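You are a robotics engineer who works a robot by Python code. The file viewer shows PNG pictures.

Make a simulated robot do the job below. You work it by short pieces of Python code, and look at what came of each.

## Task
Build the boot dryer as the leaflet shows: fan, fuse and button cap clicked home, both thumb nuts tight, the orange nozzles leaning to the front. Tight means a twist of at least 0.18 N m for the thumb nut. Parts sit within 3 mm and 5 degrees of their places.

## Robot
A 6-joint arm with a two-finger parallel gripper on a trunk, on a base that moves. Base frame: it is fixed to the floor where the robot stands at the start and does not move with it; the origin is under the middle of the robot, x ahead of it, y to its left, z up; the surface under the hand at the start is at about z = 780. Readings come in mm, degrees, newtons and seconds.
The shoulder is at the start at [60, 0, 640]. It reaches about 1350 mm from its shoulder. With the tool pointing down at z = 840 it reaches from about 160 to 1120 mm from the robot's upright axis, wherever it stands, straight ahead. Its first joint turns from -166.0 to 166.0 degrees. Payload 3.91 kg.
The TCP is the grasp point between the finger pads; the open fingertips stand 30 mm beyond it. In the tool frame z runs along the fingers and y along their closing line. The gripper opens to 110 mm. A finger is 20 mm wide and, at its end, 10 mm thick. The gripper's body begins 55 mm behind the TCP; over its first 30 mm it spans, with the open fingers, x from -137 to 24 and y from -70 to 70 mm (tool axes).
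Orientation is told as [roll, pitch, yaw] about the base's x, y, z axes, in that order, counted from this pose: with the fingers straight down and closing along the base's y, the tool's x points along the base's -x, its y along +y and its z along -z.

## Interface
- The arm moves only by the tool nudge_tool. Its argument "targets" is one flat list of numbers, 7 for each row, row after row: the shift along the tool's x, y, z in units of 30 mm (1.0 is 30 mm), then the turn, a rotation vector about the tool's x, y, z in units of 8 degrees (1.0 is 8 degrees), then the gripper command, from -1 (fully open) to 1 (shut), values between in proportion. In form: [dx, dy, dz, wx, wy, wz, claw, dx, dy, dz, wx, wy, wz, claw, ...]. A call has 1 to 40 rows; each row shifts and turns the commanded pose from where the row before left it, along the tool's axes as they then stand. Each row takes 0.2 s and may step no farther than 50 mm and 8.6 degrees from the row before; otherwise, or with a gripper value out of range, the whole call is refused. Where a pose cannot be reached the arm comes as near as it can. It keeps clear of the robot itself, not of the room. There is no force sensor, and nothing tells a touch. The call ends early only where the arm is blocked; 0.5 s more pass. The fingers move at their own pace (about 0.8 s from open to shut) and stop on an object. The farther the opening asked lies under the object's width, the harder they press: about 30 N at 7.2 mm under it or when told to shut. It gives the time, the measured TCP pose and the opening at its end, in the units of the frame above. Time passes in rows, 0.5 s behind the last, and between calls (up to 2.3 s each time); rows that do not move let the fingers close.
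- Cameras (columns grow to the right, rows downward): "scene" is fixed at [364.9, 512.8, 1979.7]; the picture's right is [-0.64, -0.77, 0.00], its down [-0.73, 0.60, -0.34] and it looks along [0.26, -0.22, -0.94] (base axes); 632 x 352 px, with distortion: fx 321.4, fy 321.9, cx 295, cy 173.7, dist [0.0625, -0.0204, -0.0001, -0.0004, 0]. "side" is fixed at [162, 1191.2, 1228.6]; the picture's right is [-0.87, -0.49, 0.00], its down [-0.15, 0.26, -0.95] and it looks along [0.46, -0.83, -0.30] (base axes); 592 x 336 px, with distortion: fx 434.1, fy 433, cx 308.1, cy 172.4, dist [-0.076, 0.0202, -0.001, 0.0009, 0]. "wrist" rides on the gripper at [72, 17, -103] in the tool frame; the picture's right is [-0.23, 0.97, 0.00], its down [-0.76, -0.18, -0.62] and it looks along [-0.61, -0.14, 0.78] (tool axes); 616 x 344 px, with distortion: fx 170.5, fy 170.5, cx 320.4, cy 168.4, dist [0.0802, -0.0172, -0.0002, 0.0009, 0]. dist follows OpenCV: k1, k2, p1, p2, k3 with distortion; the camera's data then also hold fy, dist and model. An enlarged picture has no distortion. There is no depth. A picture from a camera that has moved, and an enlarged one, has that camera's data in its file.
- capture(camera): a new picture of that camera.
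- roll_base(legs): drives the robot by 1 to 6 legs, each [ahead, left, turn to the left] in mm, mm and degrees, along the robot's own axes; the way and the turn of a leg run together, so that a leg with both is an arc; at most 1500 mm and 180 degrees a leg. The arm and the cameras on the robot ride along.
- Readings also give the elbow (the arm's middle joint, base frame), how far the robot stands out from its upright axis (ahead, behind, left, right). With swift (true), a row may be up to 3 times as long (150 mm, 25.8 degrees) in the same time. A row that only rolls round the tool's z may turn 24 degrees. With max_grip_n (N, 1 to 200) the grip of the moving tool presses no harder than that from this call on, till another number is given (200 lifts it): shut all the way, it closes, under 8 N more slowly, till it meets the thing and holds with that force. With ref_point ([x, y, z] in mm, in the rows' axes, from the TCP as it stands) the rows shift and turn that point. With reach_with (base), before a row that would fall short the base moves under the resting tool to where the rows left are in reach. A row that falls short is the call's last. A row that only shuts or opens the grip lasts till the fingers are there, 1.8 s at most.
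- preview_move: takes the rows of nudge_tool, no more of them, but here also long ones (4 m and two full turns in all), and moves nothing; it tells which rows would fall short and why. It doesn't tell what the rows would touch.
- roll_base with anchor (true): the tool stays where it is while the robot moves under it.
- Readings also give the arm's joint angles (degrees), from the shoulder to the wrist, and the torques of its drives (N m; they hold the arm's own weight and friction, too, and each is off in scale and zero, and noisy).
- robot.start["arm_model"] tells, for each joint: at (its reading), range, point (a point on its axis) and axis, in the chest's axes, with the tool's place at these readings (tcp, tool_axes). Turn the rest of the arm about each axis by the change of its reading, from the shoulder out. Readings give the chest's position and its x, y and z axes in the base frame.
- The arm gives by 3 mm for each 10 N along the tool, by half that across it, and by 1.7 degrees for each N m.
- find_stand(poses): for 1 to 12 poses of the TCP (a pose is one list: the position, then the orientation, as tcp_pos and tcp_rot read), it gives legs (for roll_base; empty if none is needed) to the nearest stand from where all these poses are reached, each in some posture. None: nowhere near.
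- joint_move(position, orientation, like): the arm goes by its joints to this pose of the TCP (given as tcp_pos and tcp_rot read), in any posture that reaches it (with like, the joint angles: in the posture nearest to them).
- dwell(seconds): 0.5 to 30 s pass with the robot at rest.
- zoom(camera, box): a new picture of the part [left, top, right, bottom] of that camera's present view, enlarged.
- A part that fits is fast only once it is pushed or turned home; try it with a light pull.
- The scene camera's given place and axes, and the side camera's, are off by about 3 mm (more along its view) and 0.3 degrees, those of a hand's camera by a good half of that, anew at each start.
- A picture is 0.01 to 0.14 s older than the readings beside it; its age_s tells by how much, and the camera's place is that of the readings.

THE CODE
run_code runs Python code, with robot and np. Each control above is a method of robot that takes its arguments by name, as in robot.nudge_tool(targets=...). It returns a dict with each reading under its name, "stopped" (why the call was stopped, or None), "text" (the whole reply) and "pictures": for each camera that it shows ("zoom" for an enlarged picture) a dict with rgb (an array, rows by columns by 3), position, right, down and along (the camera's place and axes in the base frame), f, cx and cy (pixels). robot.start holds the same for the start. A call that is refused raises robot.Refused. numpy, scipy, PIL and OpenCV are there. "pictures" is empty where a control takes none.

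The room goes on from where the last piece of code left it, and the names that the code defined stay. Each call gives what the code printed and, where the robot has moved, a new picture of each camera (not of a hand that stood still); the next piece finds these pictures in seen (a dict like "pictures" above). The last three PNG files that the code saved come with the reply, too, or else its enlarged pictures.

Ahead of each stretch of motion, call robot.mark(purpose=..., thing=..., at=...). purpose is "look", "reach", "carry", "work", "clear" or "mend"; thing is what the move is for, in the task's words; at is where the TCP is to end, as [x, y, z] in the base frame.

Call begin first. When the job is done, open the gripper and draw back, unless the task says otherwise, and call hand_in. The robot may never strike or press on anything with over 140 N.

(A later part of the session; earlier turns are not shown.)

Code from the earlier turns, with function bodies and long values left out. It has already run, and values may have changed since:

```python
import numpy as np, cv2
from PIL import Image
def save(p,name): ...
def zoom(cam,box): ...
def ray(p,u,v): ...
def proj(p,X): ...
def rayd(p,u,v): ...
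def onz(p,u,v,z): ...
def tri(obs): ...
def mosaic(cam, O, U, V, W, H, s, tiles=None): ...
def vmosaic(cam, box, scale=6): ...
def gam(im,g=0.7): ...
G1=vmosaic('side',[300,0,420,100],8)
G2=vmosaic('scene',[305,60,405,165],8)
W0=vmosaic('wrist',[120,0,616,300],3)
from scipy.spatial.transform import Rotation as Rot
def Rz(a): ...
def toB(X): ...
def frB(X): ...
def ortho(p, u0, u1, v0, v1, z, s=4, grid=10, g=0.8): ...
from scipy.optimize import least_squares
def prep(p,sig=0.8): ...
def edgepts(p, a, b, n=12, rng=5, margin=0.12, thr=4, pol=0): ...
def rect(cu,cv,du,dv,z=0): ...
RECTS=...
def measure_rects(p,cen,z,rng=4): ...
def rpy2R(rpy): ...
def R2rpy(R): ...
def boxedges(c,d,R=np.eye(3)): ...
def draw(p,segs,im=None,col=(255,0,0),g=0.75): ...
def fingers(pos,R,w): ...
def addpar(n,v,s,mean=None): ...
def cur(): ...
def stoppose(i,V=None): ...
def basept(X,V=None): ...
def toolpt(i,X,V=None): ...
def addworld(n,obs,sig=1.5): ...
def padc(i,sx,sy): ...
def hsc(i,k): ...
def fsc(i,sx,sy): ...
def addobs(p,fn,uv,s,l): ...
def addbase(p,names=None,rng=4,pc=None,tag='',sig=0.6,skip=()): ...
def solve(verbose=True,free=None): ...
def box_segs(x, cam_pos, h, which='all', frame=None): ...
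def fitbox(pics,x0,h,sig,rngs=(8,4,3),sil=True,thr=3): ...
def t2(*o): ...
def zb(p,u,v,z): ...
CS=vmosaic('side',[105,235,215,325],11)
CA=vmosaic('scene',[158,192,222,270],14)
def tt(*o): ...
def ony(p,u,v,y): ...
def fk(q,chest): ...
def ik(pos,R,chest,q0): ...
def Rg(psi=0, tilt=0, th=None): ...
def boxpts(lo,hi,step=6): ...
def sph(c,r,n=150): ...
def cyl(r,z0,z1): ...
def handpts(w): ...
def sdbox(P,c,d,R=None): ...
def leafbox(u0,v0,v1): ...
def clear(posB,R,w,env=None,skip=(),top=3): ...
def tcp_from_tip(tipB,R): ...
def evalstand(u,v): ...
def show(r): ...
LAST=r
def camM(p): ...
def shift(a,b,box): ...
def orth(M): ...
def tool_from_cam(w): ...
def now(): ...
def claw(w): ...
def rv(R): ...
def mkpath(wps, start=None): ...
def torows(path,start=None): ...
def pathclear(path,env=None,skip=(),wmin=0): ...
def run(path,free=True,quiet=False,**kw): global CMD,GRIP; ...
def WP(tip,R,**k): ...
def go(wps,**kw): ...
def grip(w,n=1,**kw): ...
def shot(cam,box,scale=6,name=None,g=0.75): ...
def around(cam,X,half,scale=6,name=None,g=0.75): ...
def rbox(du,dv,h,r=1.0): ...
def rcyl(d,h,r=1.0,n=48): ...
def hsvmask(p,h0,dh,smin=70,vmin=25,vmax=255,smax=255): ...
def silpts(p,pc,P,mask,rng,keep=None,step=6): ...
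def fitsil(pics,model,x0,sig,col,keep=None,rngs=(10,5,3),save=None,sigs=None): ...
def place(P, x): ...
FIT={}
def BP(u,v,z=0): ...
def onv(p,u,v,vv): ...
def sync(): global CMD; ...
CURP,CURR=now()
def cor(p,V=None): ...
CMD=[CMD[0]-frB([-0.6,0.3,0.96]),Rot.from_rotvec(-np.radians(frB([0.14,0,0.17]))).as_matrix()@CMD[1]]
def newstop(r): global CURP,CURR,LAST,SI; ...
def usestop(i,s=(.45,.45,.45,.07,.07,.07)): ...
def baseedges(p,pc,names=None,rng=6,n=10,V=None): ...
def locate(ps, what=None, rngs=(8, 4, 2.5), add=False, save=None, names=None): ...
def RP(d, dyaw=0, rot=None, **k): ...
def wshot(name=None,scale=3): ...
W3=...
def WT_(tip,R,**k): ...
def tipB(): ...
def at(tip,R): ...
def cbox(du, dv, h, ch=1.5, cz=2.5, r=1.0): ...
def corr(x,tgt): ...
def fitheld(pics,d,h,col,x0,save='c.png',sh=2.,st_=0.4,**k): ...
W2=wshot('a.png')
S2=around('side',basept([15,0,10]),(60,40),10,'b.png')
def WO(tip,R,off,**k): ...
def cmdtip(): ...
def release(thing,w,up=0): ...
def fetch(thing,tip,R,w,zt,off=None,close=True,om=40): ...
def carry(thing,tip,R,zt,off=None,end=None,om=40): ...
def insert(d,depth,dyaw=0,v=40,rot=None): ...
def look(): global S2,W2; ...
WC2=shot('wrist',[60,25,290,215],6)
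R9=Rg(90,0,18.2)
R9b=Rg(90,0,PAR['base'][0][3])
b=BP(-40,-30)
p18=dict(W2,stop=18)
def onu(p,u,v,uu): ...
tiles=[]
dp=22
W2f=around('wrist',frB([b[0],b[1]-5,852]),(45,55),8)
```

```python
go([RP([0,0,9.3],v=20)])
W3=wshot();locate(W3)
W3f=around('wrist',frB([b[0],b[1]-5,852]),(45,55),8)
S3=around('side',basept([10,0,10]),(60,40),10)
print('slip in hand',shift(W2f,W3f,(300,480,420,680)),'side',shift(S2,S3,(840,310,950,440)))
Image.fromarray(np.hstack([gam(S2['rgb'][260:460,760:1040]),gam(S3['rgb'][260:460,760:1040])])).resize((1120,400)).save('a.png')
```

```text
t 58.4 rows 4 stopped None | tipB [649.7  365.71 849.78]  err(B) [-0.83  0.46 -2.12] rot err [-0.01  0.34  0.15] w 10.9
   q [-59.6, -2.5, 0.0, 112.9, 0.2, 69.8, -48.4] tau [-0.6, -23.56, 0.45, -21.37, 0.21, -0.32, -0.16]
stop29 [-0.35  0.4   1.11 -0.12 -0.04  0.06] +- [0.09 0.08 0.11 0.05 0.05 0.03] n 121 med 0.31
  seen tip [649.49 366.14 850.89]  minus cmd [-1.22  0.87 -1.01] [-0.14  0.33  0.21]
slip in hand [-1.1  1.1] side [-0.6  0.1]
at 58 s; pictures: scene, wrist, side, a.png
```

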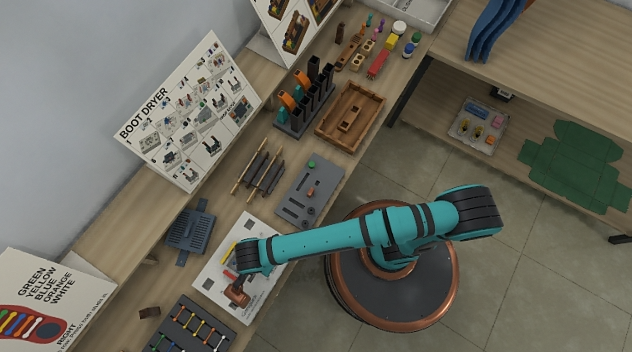

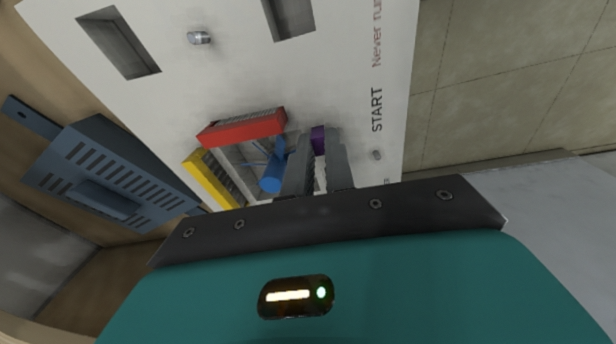

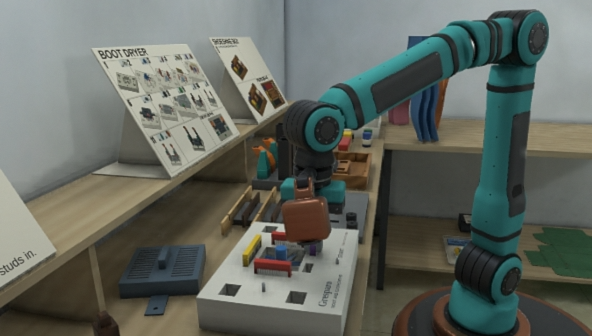

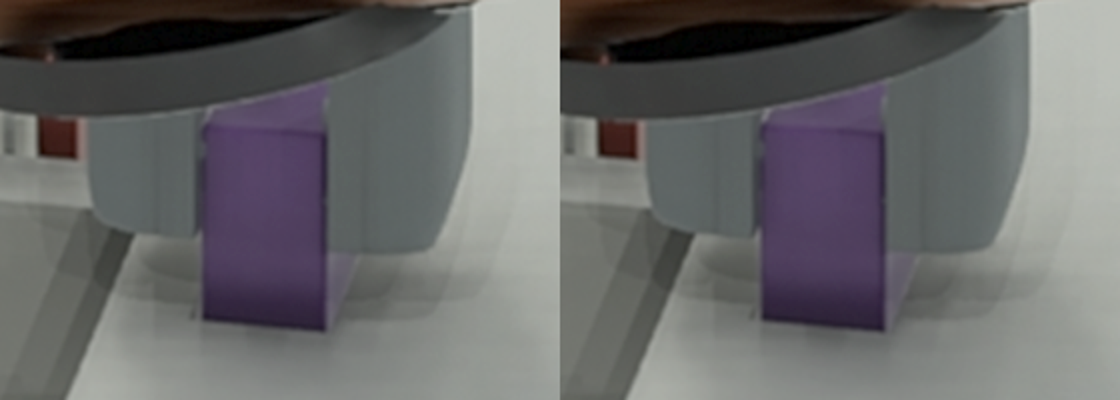

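```python
TT=np.array([robot.dwell(seconds=0.5)['joint torques'] for i in range(3)]+[LAST['joint torques']])
with np.printoptions(precision=2): print(TT,TT.mean(0),TT.std(0,ddof=1))
W3=wshot();locate(W3)
```

```text
[[ -0.1  -25.53   0.29 -22.23   0.5   -0.29  -0.12]
 [  0.32 -25.93   0.75 -22.81   0.35  -0.2   -0.13]
 [  0.38 -25.49   0.54 -23.65   0.3   -0.18  -0.13]
 [ -0.6  -23.56   0.45 -21.37   0.21  -0.32  -0.16]] [  0.   -25.13   0.51 -22.52   0.34  -0.25  -0.14] [0.45 1.06 0.19 0.96 0.12 0.07 0.02]
stop29 [-0.38  0.37  1.3  -0.08 -0.09  0.06] +- [0.08 0.08 0.11 0.06 0.05 0.03] n 121 med 0.28
  seen tip [649.48 366.13 851.08]  minus cmd [-1.23  0.86 -0.82] [-0.12  0.27  0.2 ]
at 60 s; pictures: scene, wrist, side, 665_zoom.png, 666_zoom.png, 667_zoom.png
```

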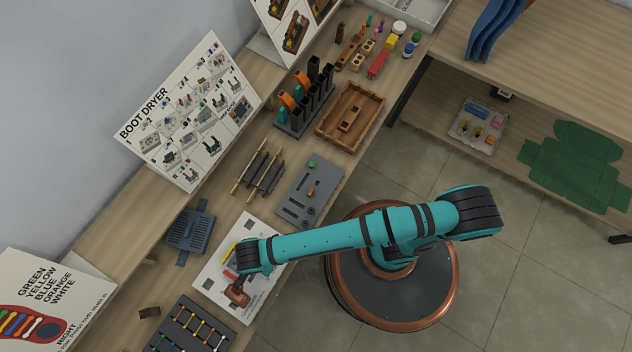

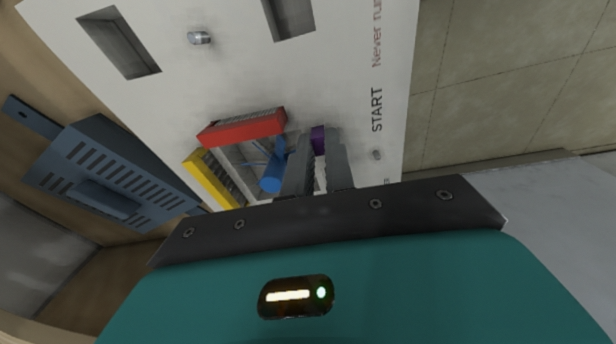

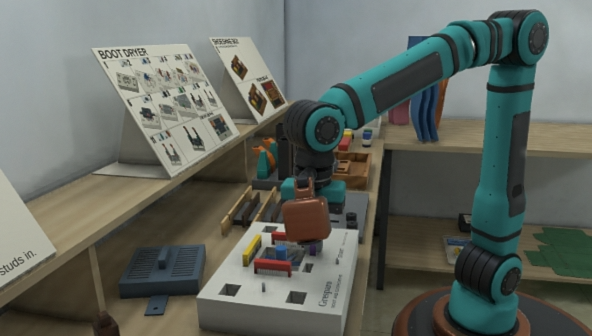

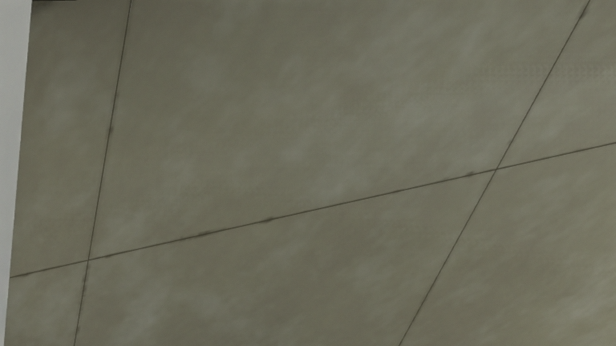

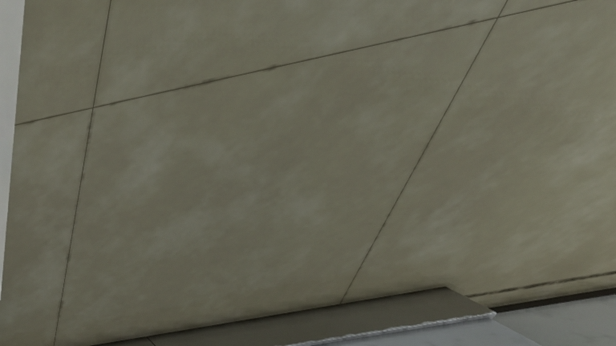

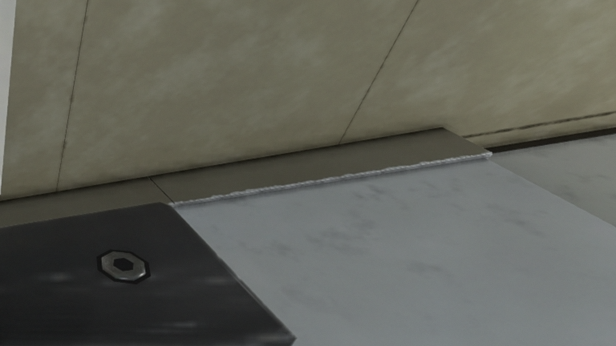

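```python
OFFB=np.array([-1.2,0.6,1.0]);OFFT=np.array([-0.6,-0.4,1.4])
release('fuse',26,up=-1.5)
f=FIT['brown']
fetch('brown block',[f[0],f[1],f[2]-13],R9,28,893)
b=BP(-40,24)
carry('brown block',[b[0],b[1],879],R9b,910,end=851)
Image.fromarray(gam(around('side',frB([b[0],b[1],862]),(35,30),8)['rgb'])).save('a.png')
```

```text
t 60.5 rows 2 stopped None | tipB [649.97 365.83 851.9 ]  err(B) [-0.56  0.59  1.5 ] rot err [-0.04  0.34  0.18] w 25.8
t 63.8 rows 14 stopped None | tipB [639.8   52.09 816.17]  err(B) [-0.28 -0.23  1.55] rot err [ 0.16  0.01 -0.15] w 27.2
t 64.3 rows 1 stopped None | tipB [639.6   52.1  815.66]  err(B) [-0.48 -0.19  1.04] rot err [ 0.11  0.04 -0.15] w 13.1
t 68.1 rows 16 stopped None | tipB [651.11 418.63 878.19]  err(B) [ 0.01 -0.37  0.19] rot err [0.05 0.09 0.2 ] w 13.1
   q [-63.5, 0.2, 0.0, 107.0, 0.1, 72.6, -44.6] tau [-0.13, -25.89, 0.69, -21.06, 0.57, 0.04, -0.11]
at 68 s; pictures: scene, wrist, side, a.png
```

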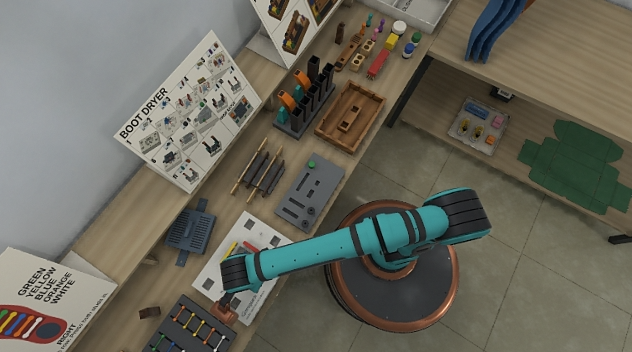

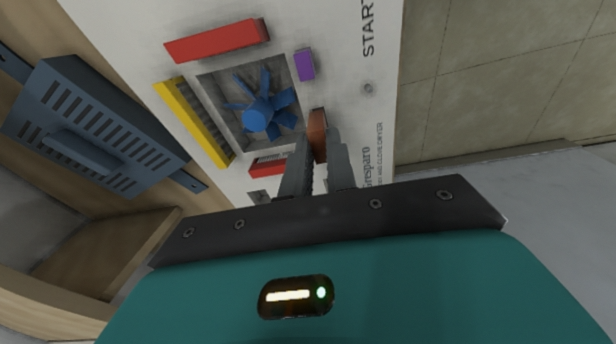

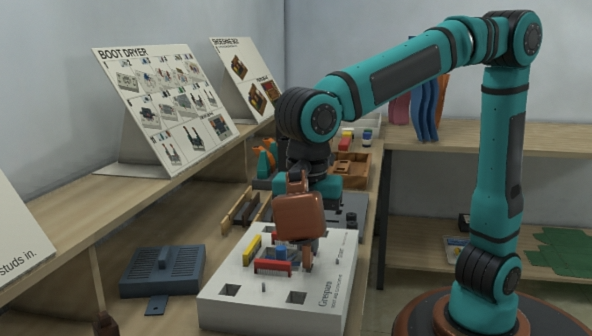

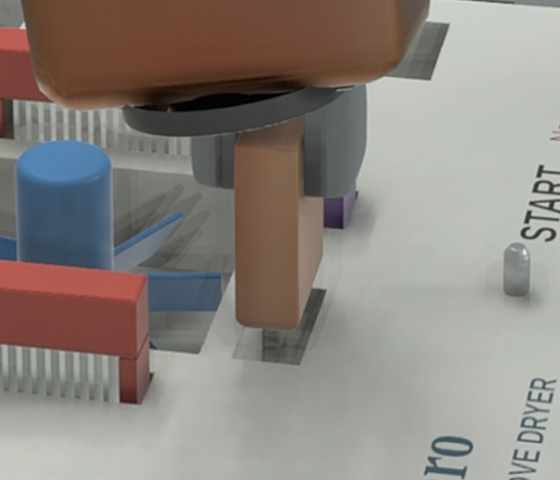

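```python
W1=wshot();locate(W1)
W1f=around('wrist',frB([b[0],b[1]-5,862]),(45,60),8)
S1=around('side',frB([b[0],b[1],862]),(35,30),14);locate(S1,'base')
x=fitheld([W1f,S1],(14,32),44,'brown',[b[0],b[1],848],rngs=(14,10,6,4,3),sh=1);d,dy=corr(x,b)
```

```text
stop33 [-1.06  0.15  0.62  0.01  0.01  0.08] +- [0.15 0.21 0.13 0.06 0.07 0.05] n 96 med 0.11
  seen tip [650.14 419.1  878.81]  minus cmd [-1.    0.14  0.81] [0.06 0.1  0.27]
base [690.08 395.07 842.    17.79] +- [0.62 0.32 0.05 0.3 ] n 15 med 0.09
[650.39 418.63 848.26  -0.27  -0.06  -0.34  43.99] +- [0.15 0.12 0.22 0.26 0.3  0.21 0.32] [(87, 0.1), (87, 0.15)]
shift [-0.44  0.94] gap 6.26 dyaw 0.02 tilts [-0.06 -0.34]
at 68 s; pictures: c.png
```

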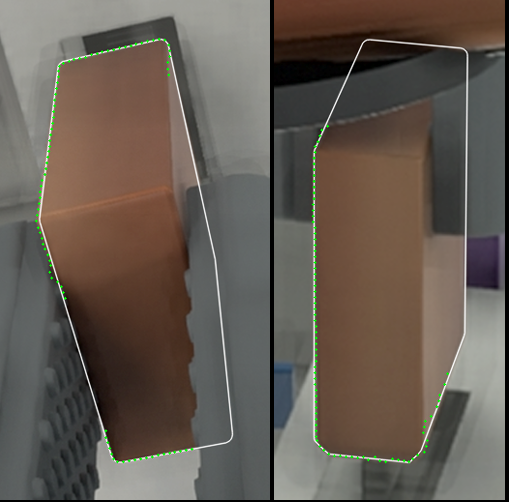

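```python
insert([-0.5,0.8],6.3+22+2,v=35)
look()
```

```text
t 69.6 rows 7 stopped None | tipB [650.73 421.12 849.5 ]  err(B) [0.14 1.3  1.8 ] rot err [0.11 0.11 0.25] w 13.1
   q [-63.6, 0.9, 0.0, 109.2, 0.1, 69.7, -44.5] tau [0.29, -22.52, 0.71, -18.1, 0.41, -0.26, -0.12]
stop34 [-0.45 -0.91  1.36 -0.06 -0.01  0.03] +- [0.12 0.18 0.12 0.06 0.06 0.05] n 75 med 0.12
  seen tip [650.01 420.37 850.86]  minus cmd [-0.64  0.6   3.16] [0.04 0.12 0.27]
base [689.88 395.37 842.    17.83] +- [0.05 0.11 0.05 0.02] n 92 med 0.49
at 70 s; pictures: scene, wrist, side, a.png, b.png
```

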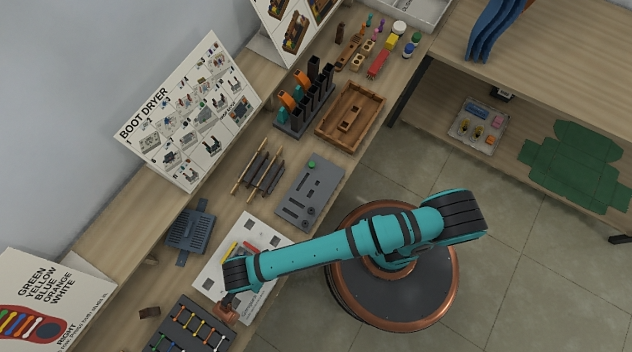

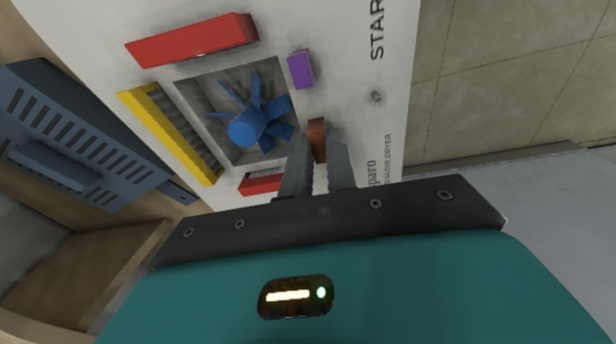

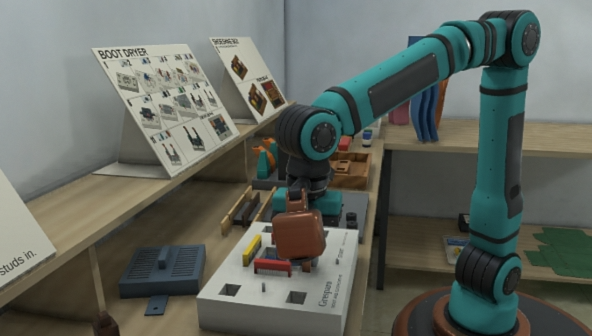

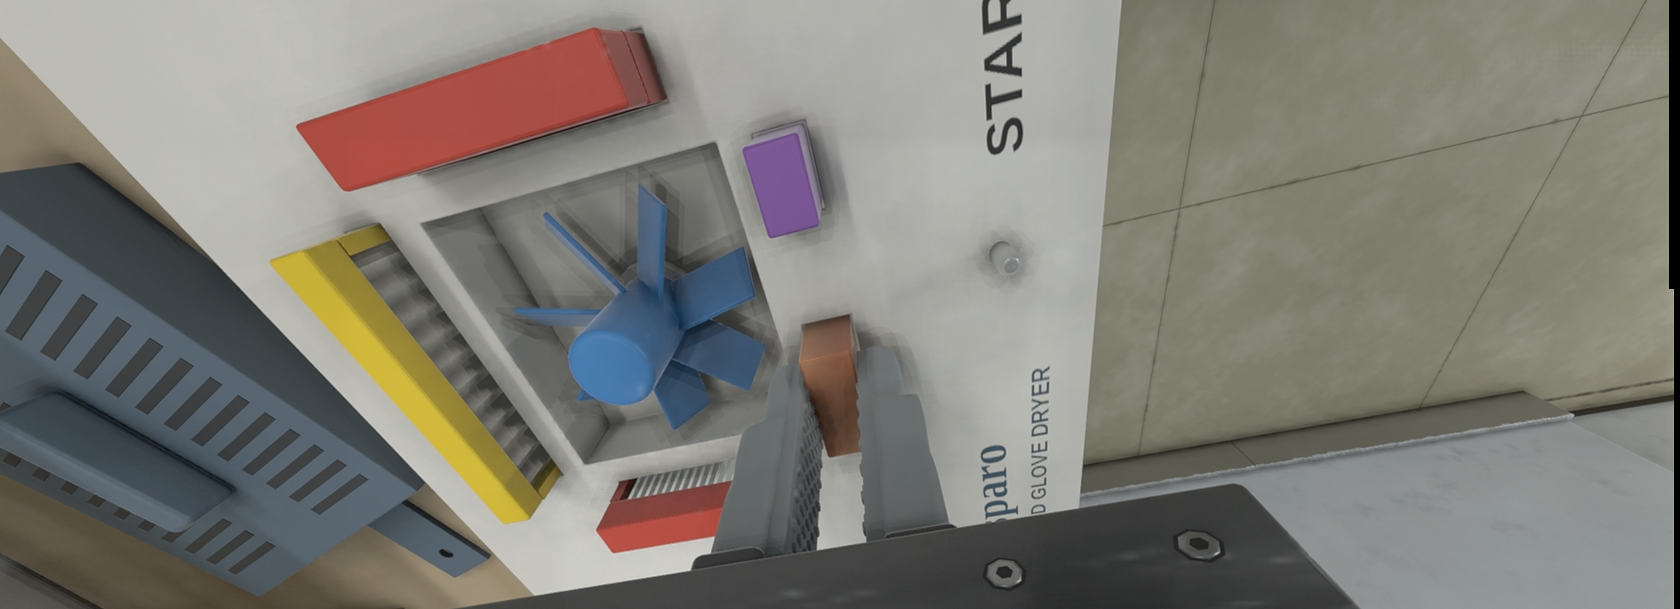

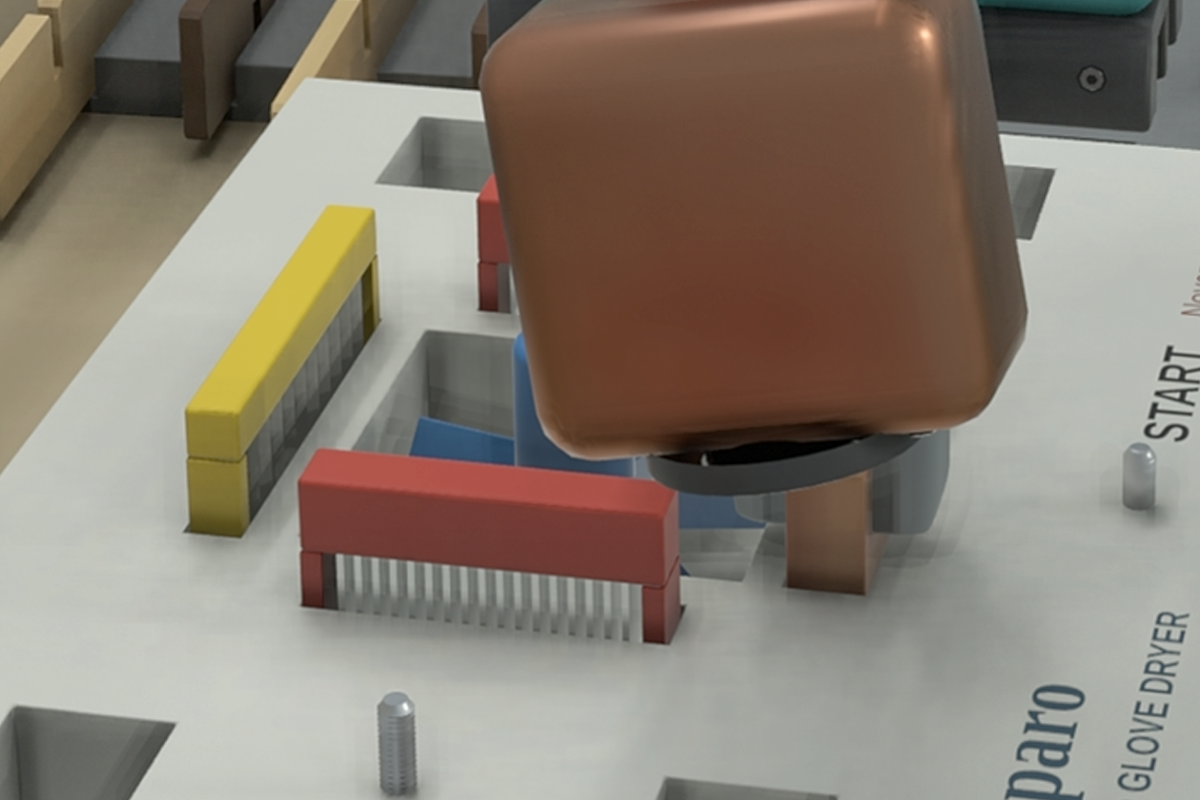

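```python
GS2=around('side',CURP+[0,0,60],(45,55),9);GC2=around('scene',CURP+frB([0,40,70]),(35,35),12)
def handsegs(i,cop=None):
    tp,R=stoppose(i);s=[]
    for c,d in[([0,0,-79],[47,110,48]),([-116,0,-87.5],[42,92,65]),([-34,0,-77],[22,36,40]),([81,19,-114],[30,30,30])]: s+=boxedges(tp+R@np.array(c,float),d,R)
    return s
Image.fromarray(draw(cor(GS2),handsegs(SI),col=(0,255,0))).save('a.png')
Image.fromarray(np.hstack([draw(cor(G1),handsegs(0),col=(0,255,0)),draw(cor(G2),handsegs(0),col=(0,255,0))[:800]])).save('b.png')
shelf=[(frB([953,a,z]),frB([953,a+50,z])) for a in range(-500,800,50) for z in(932,948)]
Wsh=shot('wrist',[0,190,200,344],5)
W0c=draw(cor(W0),shelf,col=(0,255,0))[350:650,1000:1440]
Image.fromarray(np.hstack([draw(cor(Wsh),shelf[20:50],col=(0,255,0)),cv2.resize(W0c,(1130,770))])).save('c.png')
```

```text
at 70 s; pictures: a.png, b.png
```

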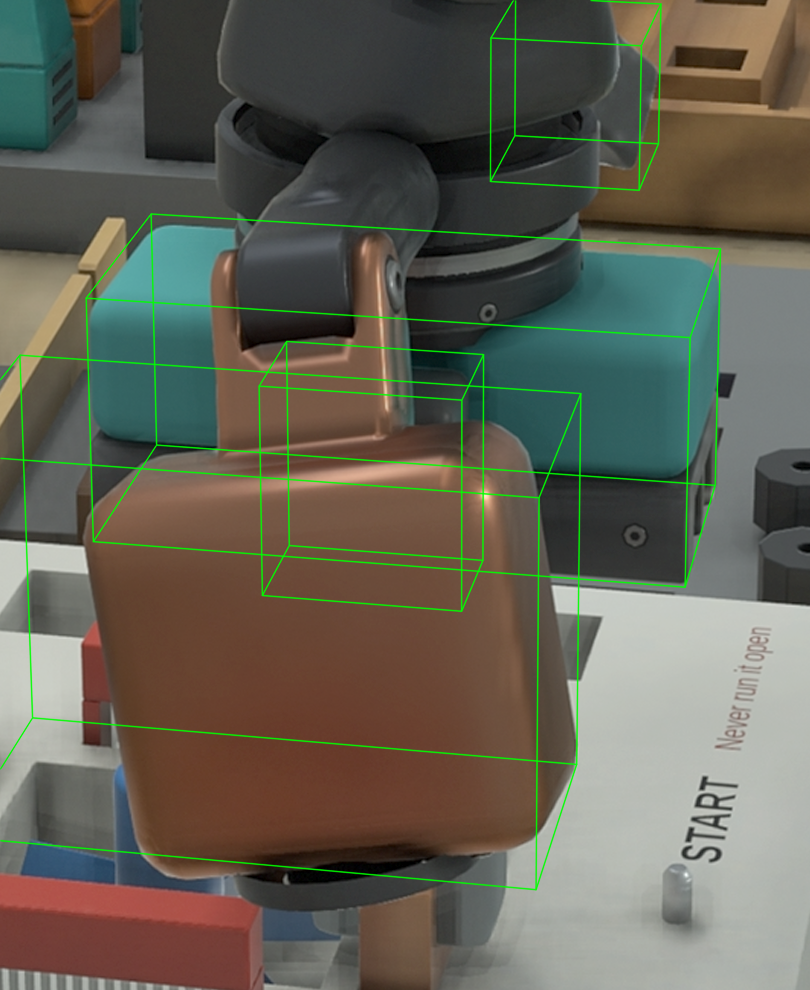

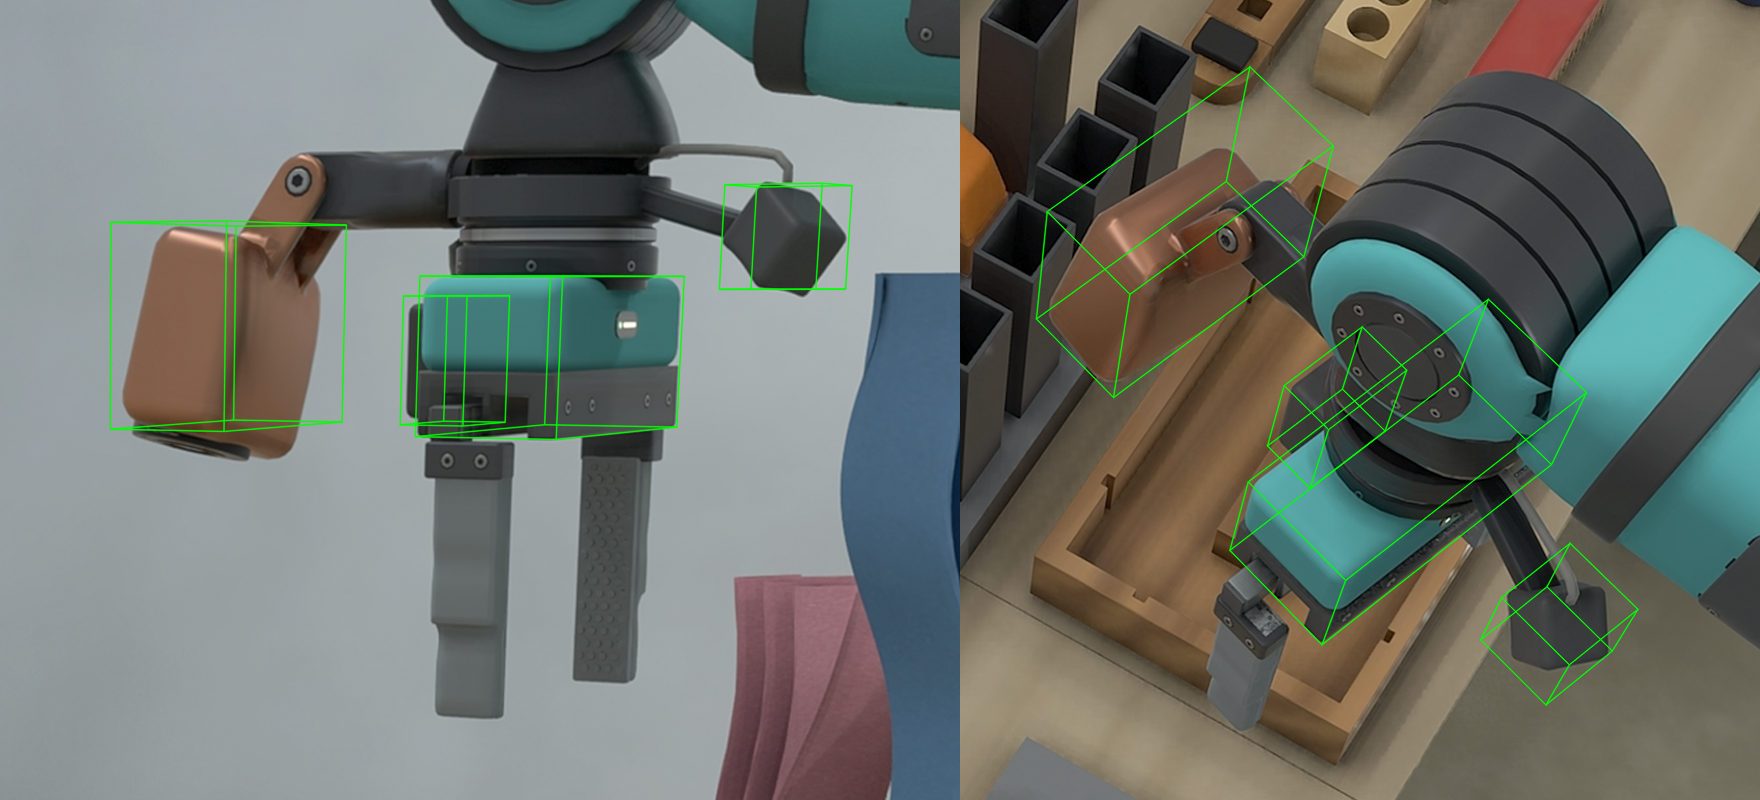

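```python
def copmodel(x):
    P=rbox(x[6],x[7],x[8],5)+[0,0,x[8]/2]
    return x[:3]+P@Rot.from_rotvec(np.radians(x[3:6])).as_matrix().T
def to_tool_cam(p):
    # picture as seen in the tool frame of its stop
    pc=cor(p);tp,R=stoppose(p['stop']);q=dict(pc)
    q['position']=(pc['position']-tp)@R
    for k in('right','down','along'): q[k]=pc[k]@R
    q['cam']='fixedtool';return q
addpar('fixedtool',np.zeros(6),1e-6)
pl=[to_tool_cam(p) for p in (G1,G2,GS2,GC2)]
xc=fitsil(pl,copmodel,[-115,6,-81,10,8,0,36,72,64],[5,5,5,5,5,5,5,5,5],lambda p:hsvmask(p,10,7,85),rngs=(30,20,12,8,5,4),save='a.png')
P=copmodel(xc);print(P.min(0),P.max(0))
Image.fromarray(draw(cor(Wsh),shelf[20:50],col=(0,255,0))).save('b.png')
Image.fromarray(cv2.resize(W0c,(1100,750))).save('c.png')
```

```text
[-112.81   11.23  -85.12    7.26   -7.53    0.13   35.35   73.95   53.93] +- [0.1  0.11 0.2  0.22 0.63 0.53 0.21 0.21 0.46] [(62, 0.8), (58, 0.56), (48, 0.38), (87, 0.42)]
[-133.5  -28.3 -117.3] [-92.1  50.8 -52.9]
at 70 s; pictures: b.png, c.png
```

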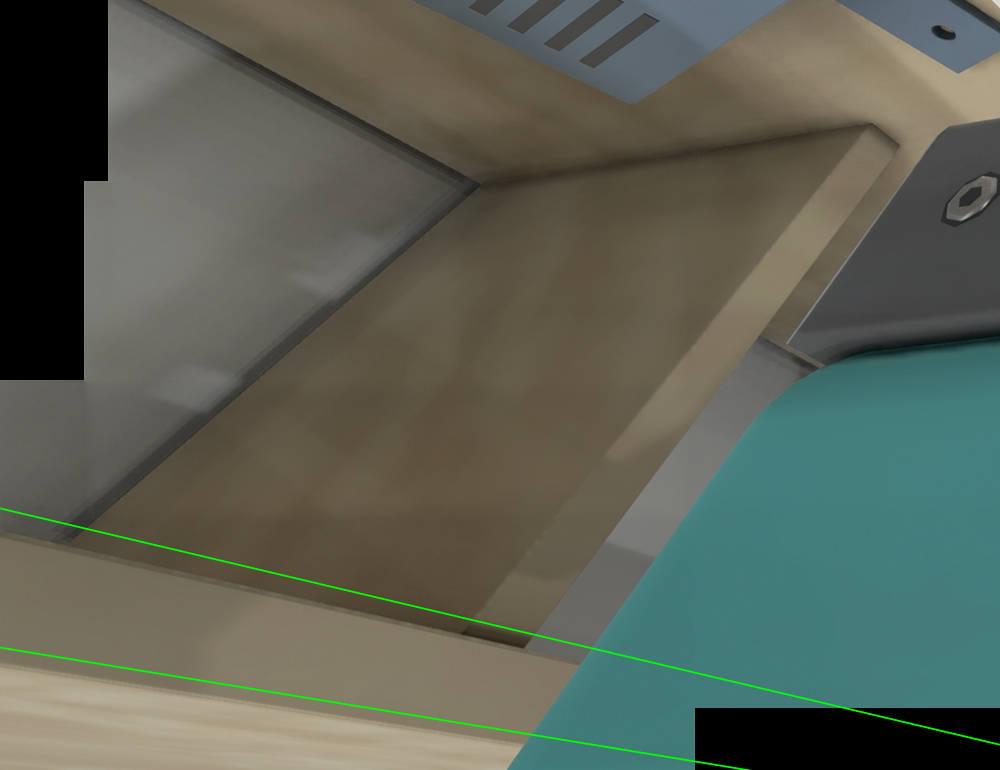

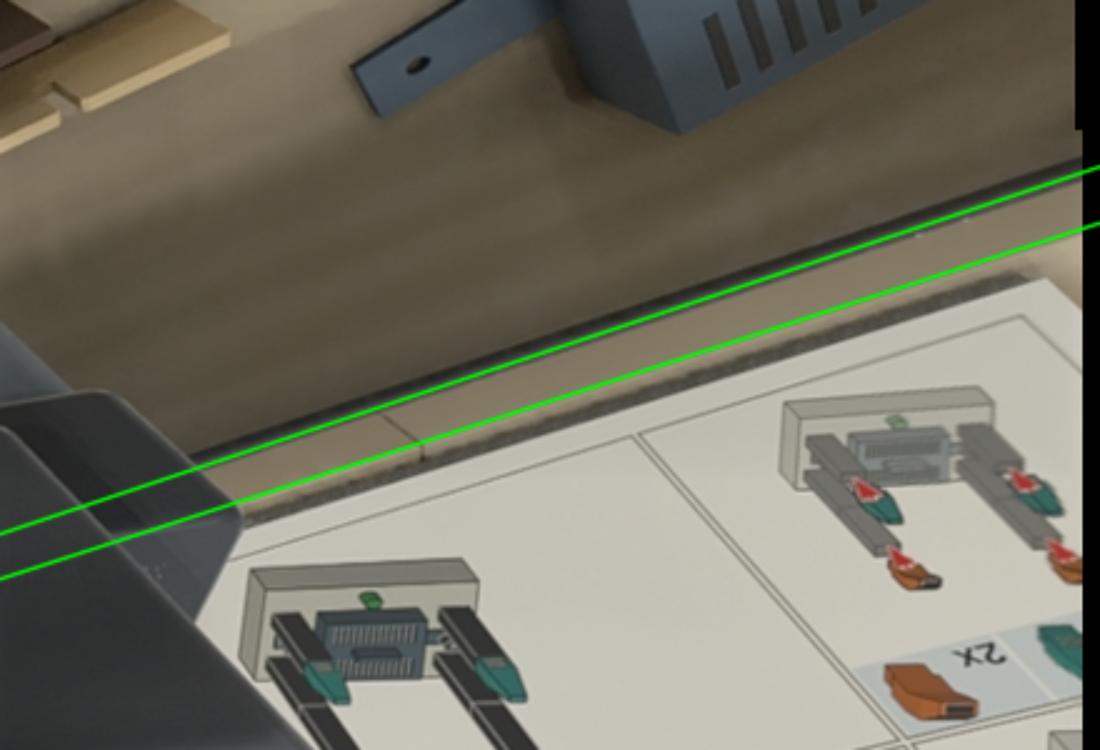

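```python
def fitline(obs,x0):
    def res(x):
        r=[]
        for p,u,v in obs:
            pc=cor(p);q=proj(pc,frB(np.array([[x[0]+0.004*(a-400),a,x[1]] for a in(380,420)])));d=q[1]-q[0];d/=np.linalg.norm(d);r.append((np.array([u,v])-q[0])@[-d[1],d[0]])
        return r
    s=least_squares(res,x0);return s.x,s.fun
print('low',fitline([(Wsh,0,530),(Wsh,300,597),(Wsh,578,665),(CA,550,0),(CA,385,212),(CA,0,706)],[953,932]))
print('top',fitline([(Wsh,0,667),(Wsh,520,742),(CA,520,0),(CA,260,332),(CA,0,668)],[953,948]))
Image.fromarray(gam(WC2['rgb'])).save('a.png')
im=np.hstack([draw(q,[(a,b_) for a,b_ in boxedges(xc[:3],xc[6:9],Rot.from_rotvec(np.radians(xc[3:6])).as_matrix())],col=(0,255,0))[:800,:w_] for q,w_ in zip(pl[:3],(400,400,700))])
Image.fromarray(im).save('b.png')
```

```text
low (array([953. , 934.7]), array([-1.2, -1.7,  3.7, -1.7, -0.6,  2.2]))
top (array([952.5, 950. ]), array([ 2.4, -3.3, -1.5,  0.8,  0.6]))
at 70 s; pictures: a.png, b.png
```

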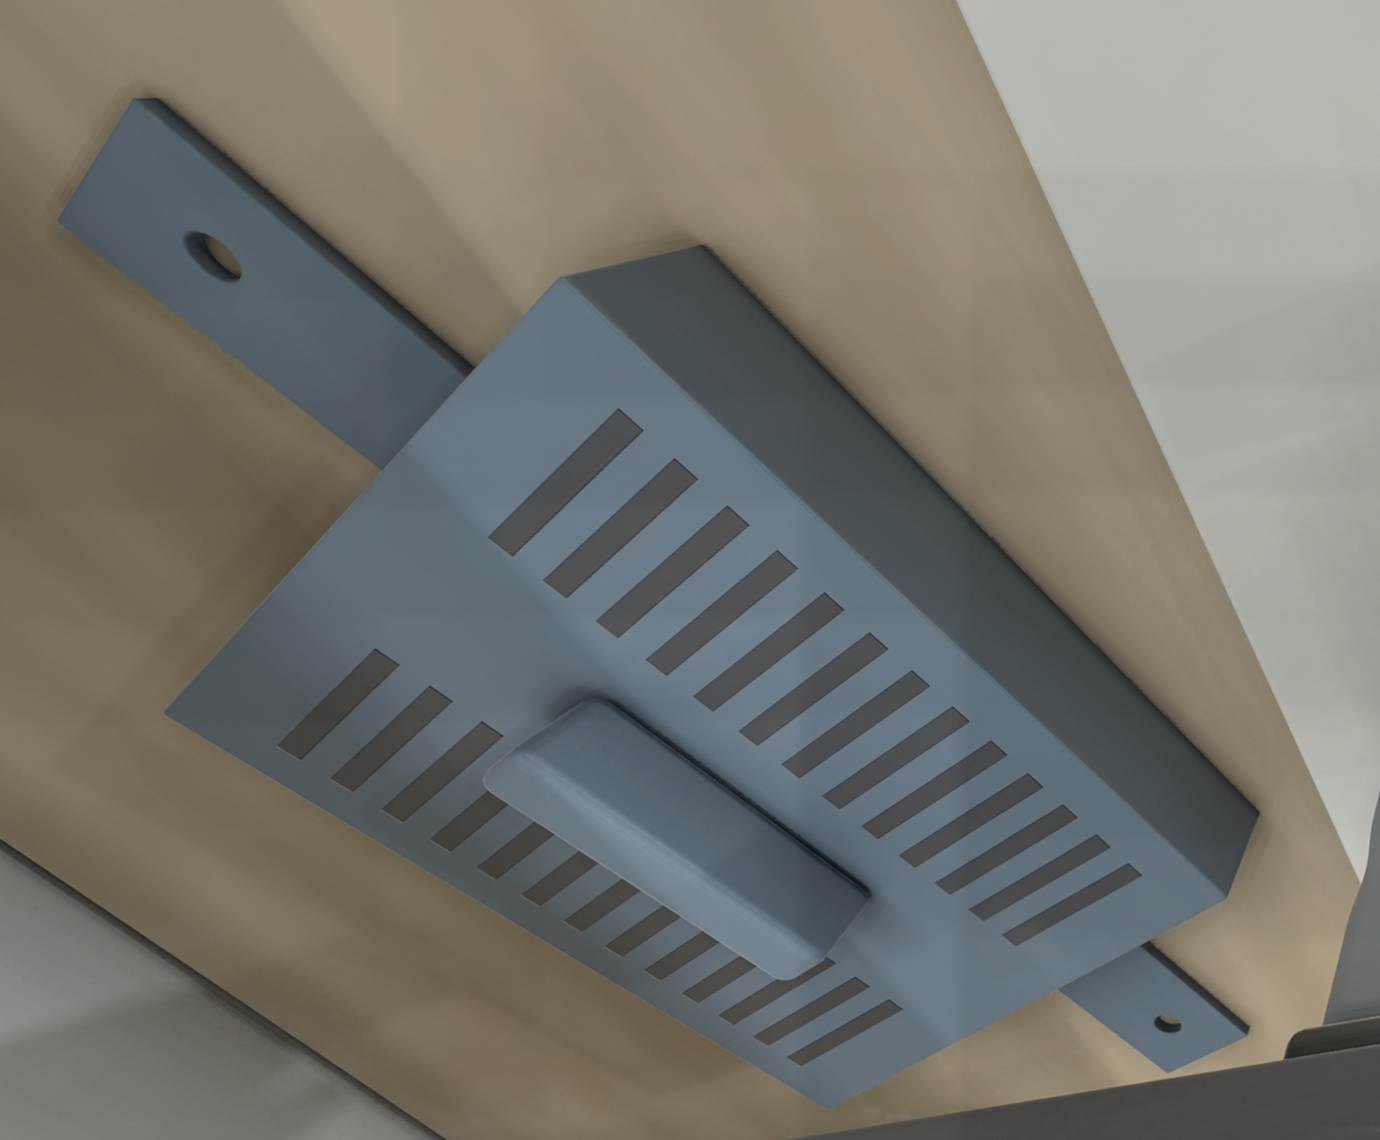

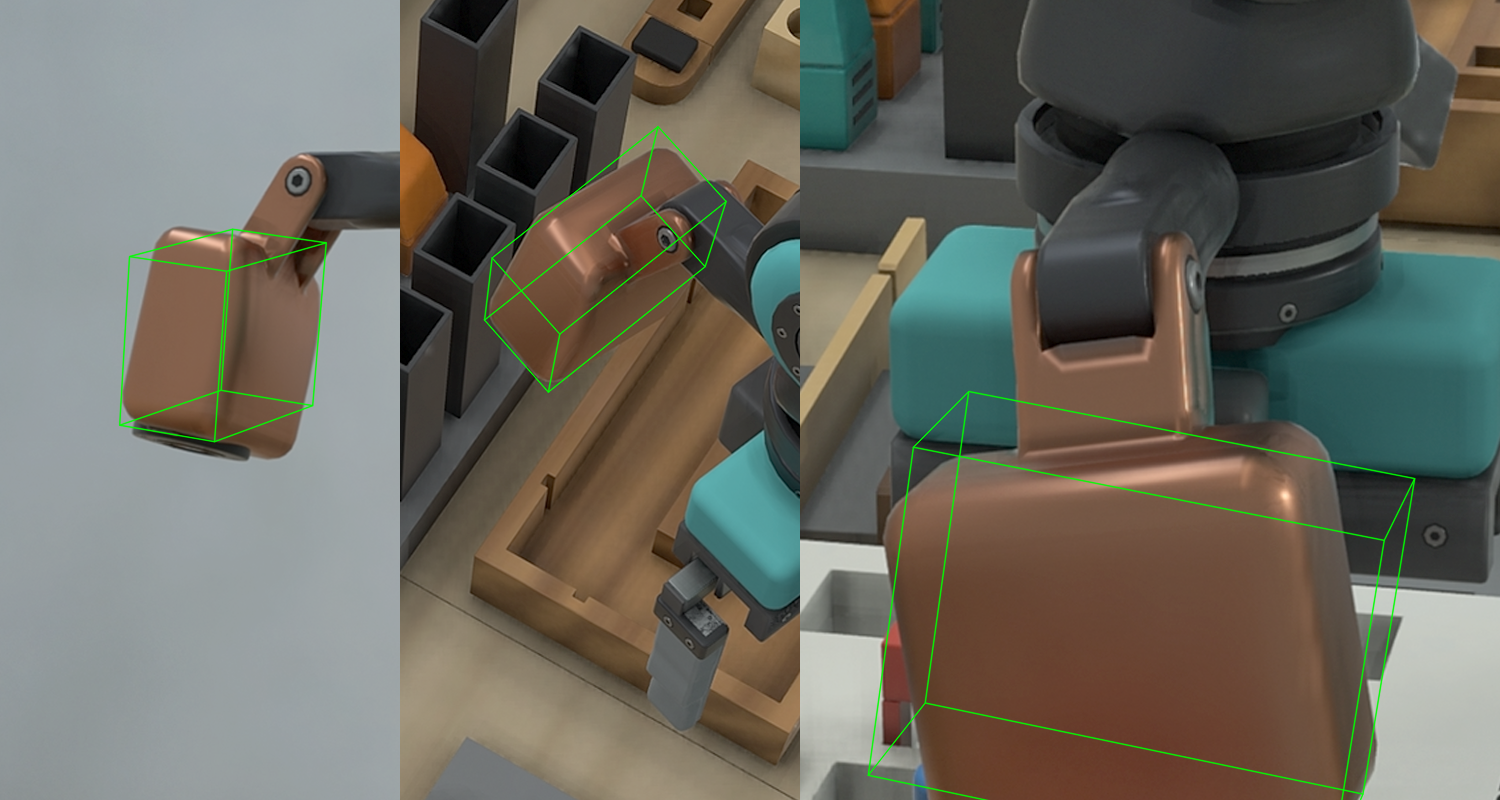

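```python
xc=fitsil(pl,copmodel,[-114,8,-82,-10,-6,0,36,66,64],[5,5,5,5,5,5,5,5,5],lambda p:hsvmask(p,10,7,85),rngs=(30,20,12,8,5,4))
P=copmodel(xc);print(P.min(0),P.max(0))
Rc_=Rot.from_rotvec(np.radians(xc[3:6])).as_matrix()
im=np.hstack([draw(q,boxedges(xc[:3],xc[6:9],Rc_),col=(0,255,0))[t_:t_+800,:w_] for q,w_,t_ in zip(pl[:3],(400,400,700),(0,0,180))])
Image.fromarray(im).save('b.png')
# cover pose from corners and holes
cv_obs={'FR':[(WC2,563,277),(CS,1090,108),(CA,800,323)],'FL':[(WC2,1226,897),(CS,1007,503),(CA,622,853)],'BL':[(WC2,828,1108),(CS,100,566),(CA,103,718)],'BR':[(WC2,164,713),(CS,321,153)],
'hR':[(WC2,212,256),(CA,631,142)],'hL':[(WC2,1167,1023),(CS,523,839),(CA,340,958)],'FRb':[(WC2,705,245),(CA,830,351)],'earL1':[(WC2,1168,1072),(CS,394,912),(CA,261,1005)],'earL2':[(WC2,1247,1035),(CS,610,896)]}
CVP={}
for k,o in cv_obs.items(): CVP[k],e=t2(*o);print(k,CVP[k],e)
cc=(CVP['FR']+CVP['FL']+CVP['BL']+CVP['BR'])/4;dd=CVP['hL']-CVP['hR'];cyaw=np.degrees(np.arctan2(-dd[0],dd[1]));print(cc,(CVP['hL']+CVP['hR'])/2,cyaw,np.linalg.norm(dd))
for k in CVP: print(k,(CVP[k]-cc)@Rz(cyaw))
im=[draw(cor(p),[(frB(a),frB(b_)) for a,b_ in boxedges(cc+[0,0,10],[14,60,20],Rz(cyaw))],col=(255,0,0)) for p in (WC2,CS)]
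Image.fromarray(np.hstack([im[0][640:1040,440:940],im[1][60:460,450:850]])).resize((1350,600)).save('a.png')
```

```text
[-112.92    9.35  -81.23  -11.9    -6.18    2.69   35.8    65.33   60.95] +- [0.09 0.1  0.14 0.25 0.5  0.36 0.49 0.25 0.27] [(102, 0.47), (77, 0.37), (118, 0.39), (113, 0.3)]
[-134.5  -28.6 -118.1] [-91.3  47.3 -44.4]
FR [892.4 315.2 812.7] 4.1
FL [847.9 449.2 812.8] 1.4
BL [982.  493.6 812.7] 1.2
BR [1026.2  359.6  813. ] 0.2
hR [972.4 298.  783.9] 0.3
hL [902.1 510.8 784.2] 0.9
FRb [891.9 315.4 780.7] 1.1
earL1 [911.9 530.9 784. ] 1.0
earL2 [882.1 521.1 783.9] 0.6
[937.2 404.4 812.8] [937.2 404.4 784.1] 18.295636257197163 224.11985458521053
FR [-70.5 -70.7  -0.1]
FL [-70.6  70.5   0. ]
BL [70.6 70.6 -0.1]
BR [ 70.5 -70.5   0.2]
hR [   0.1 -112.1  -28.9]
hL [  0.1 112.  -28.6]
FRb [-70.9 -70.3 -32.1]
earL1 [ 15.7 128.  -28.8]
earL2 [-15.7 128.1 -28.9]
at 70 s; pictures: b.png, a.png
```

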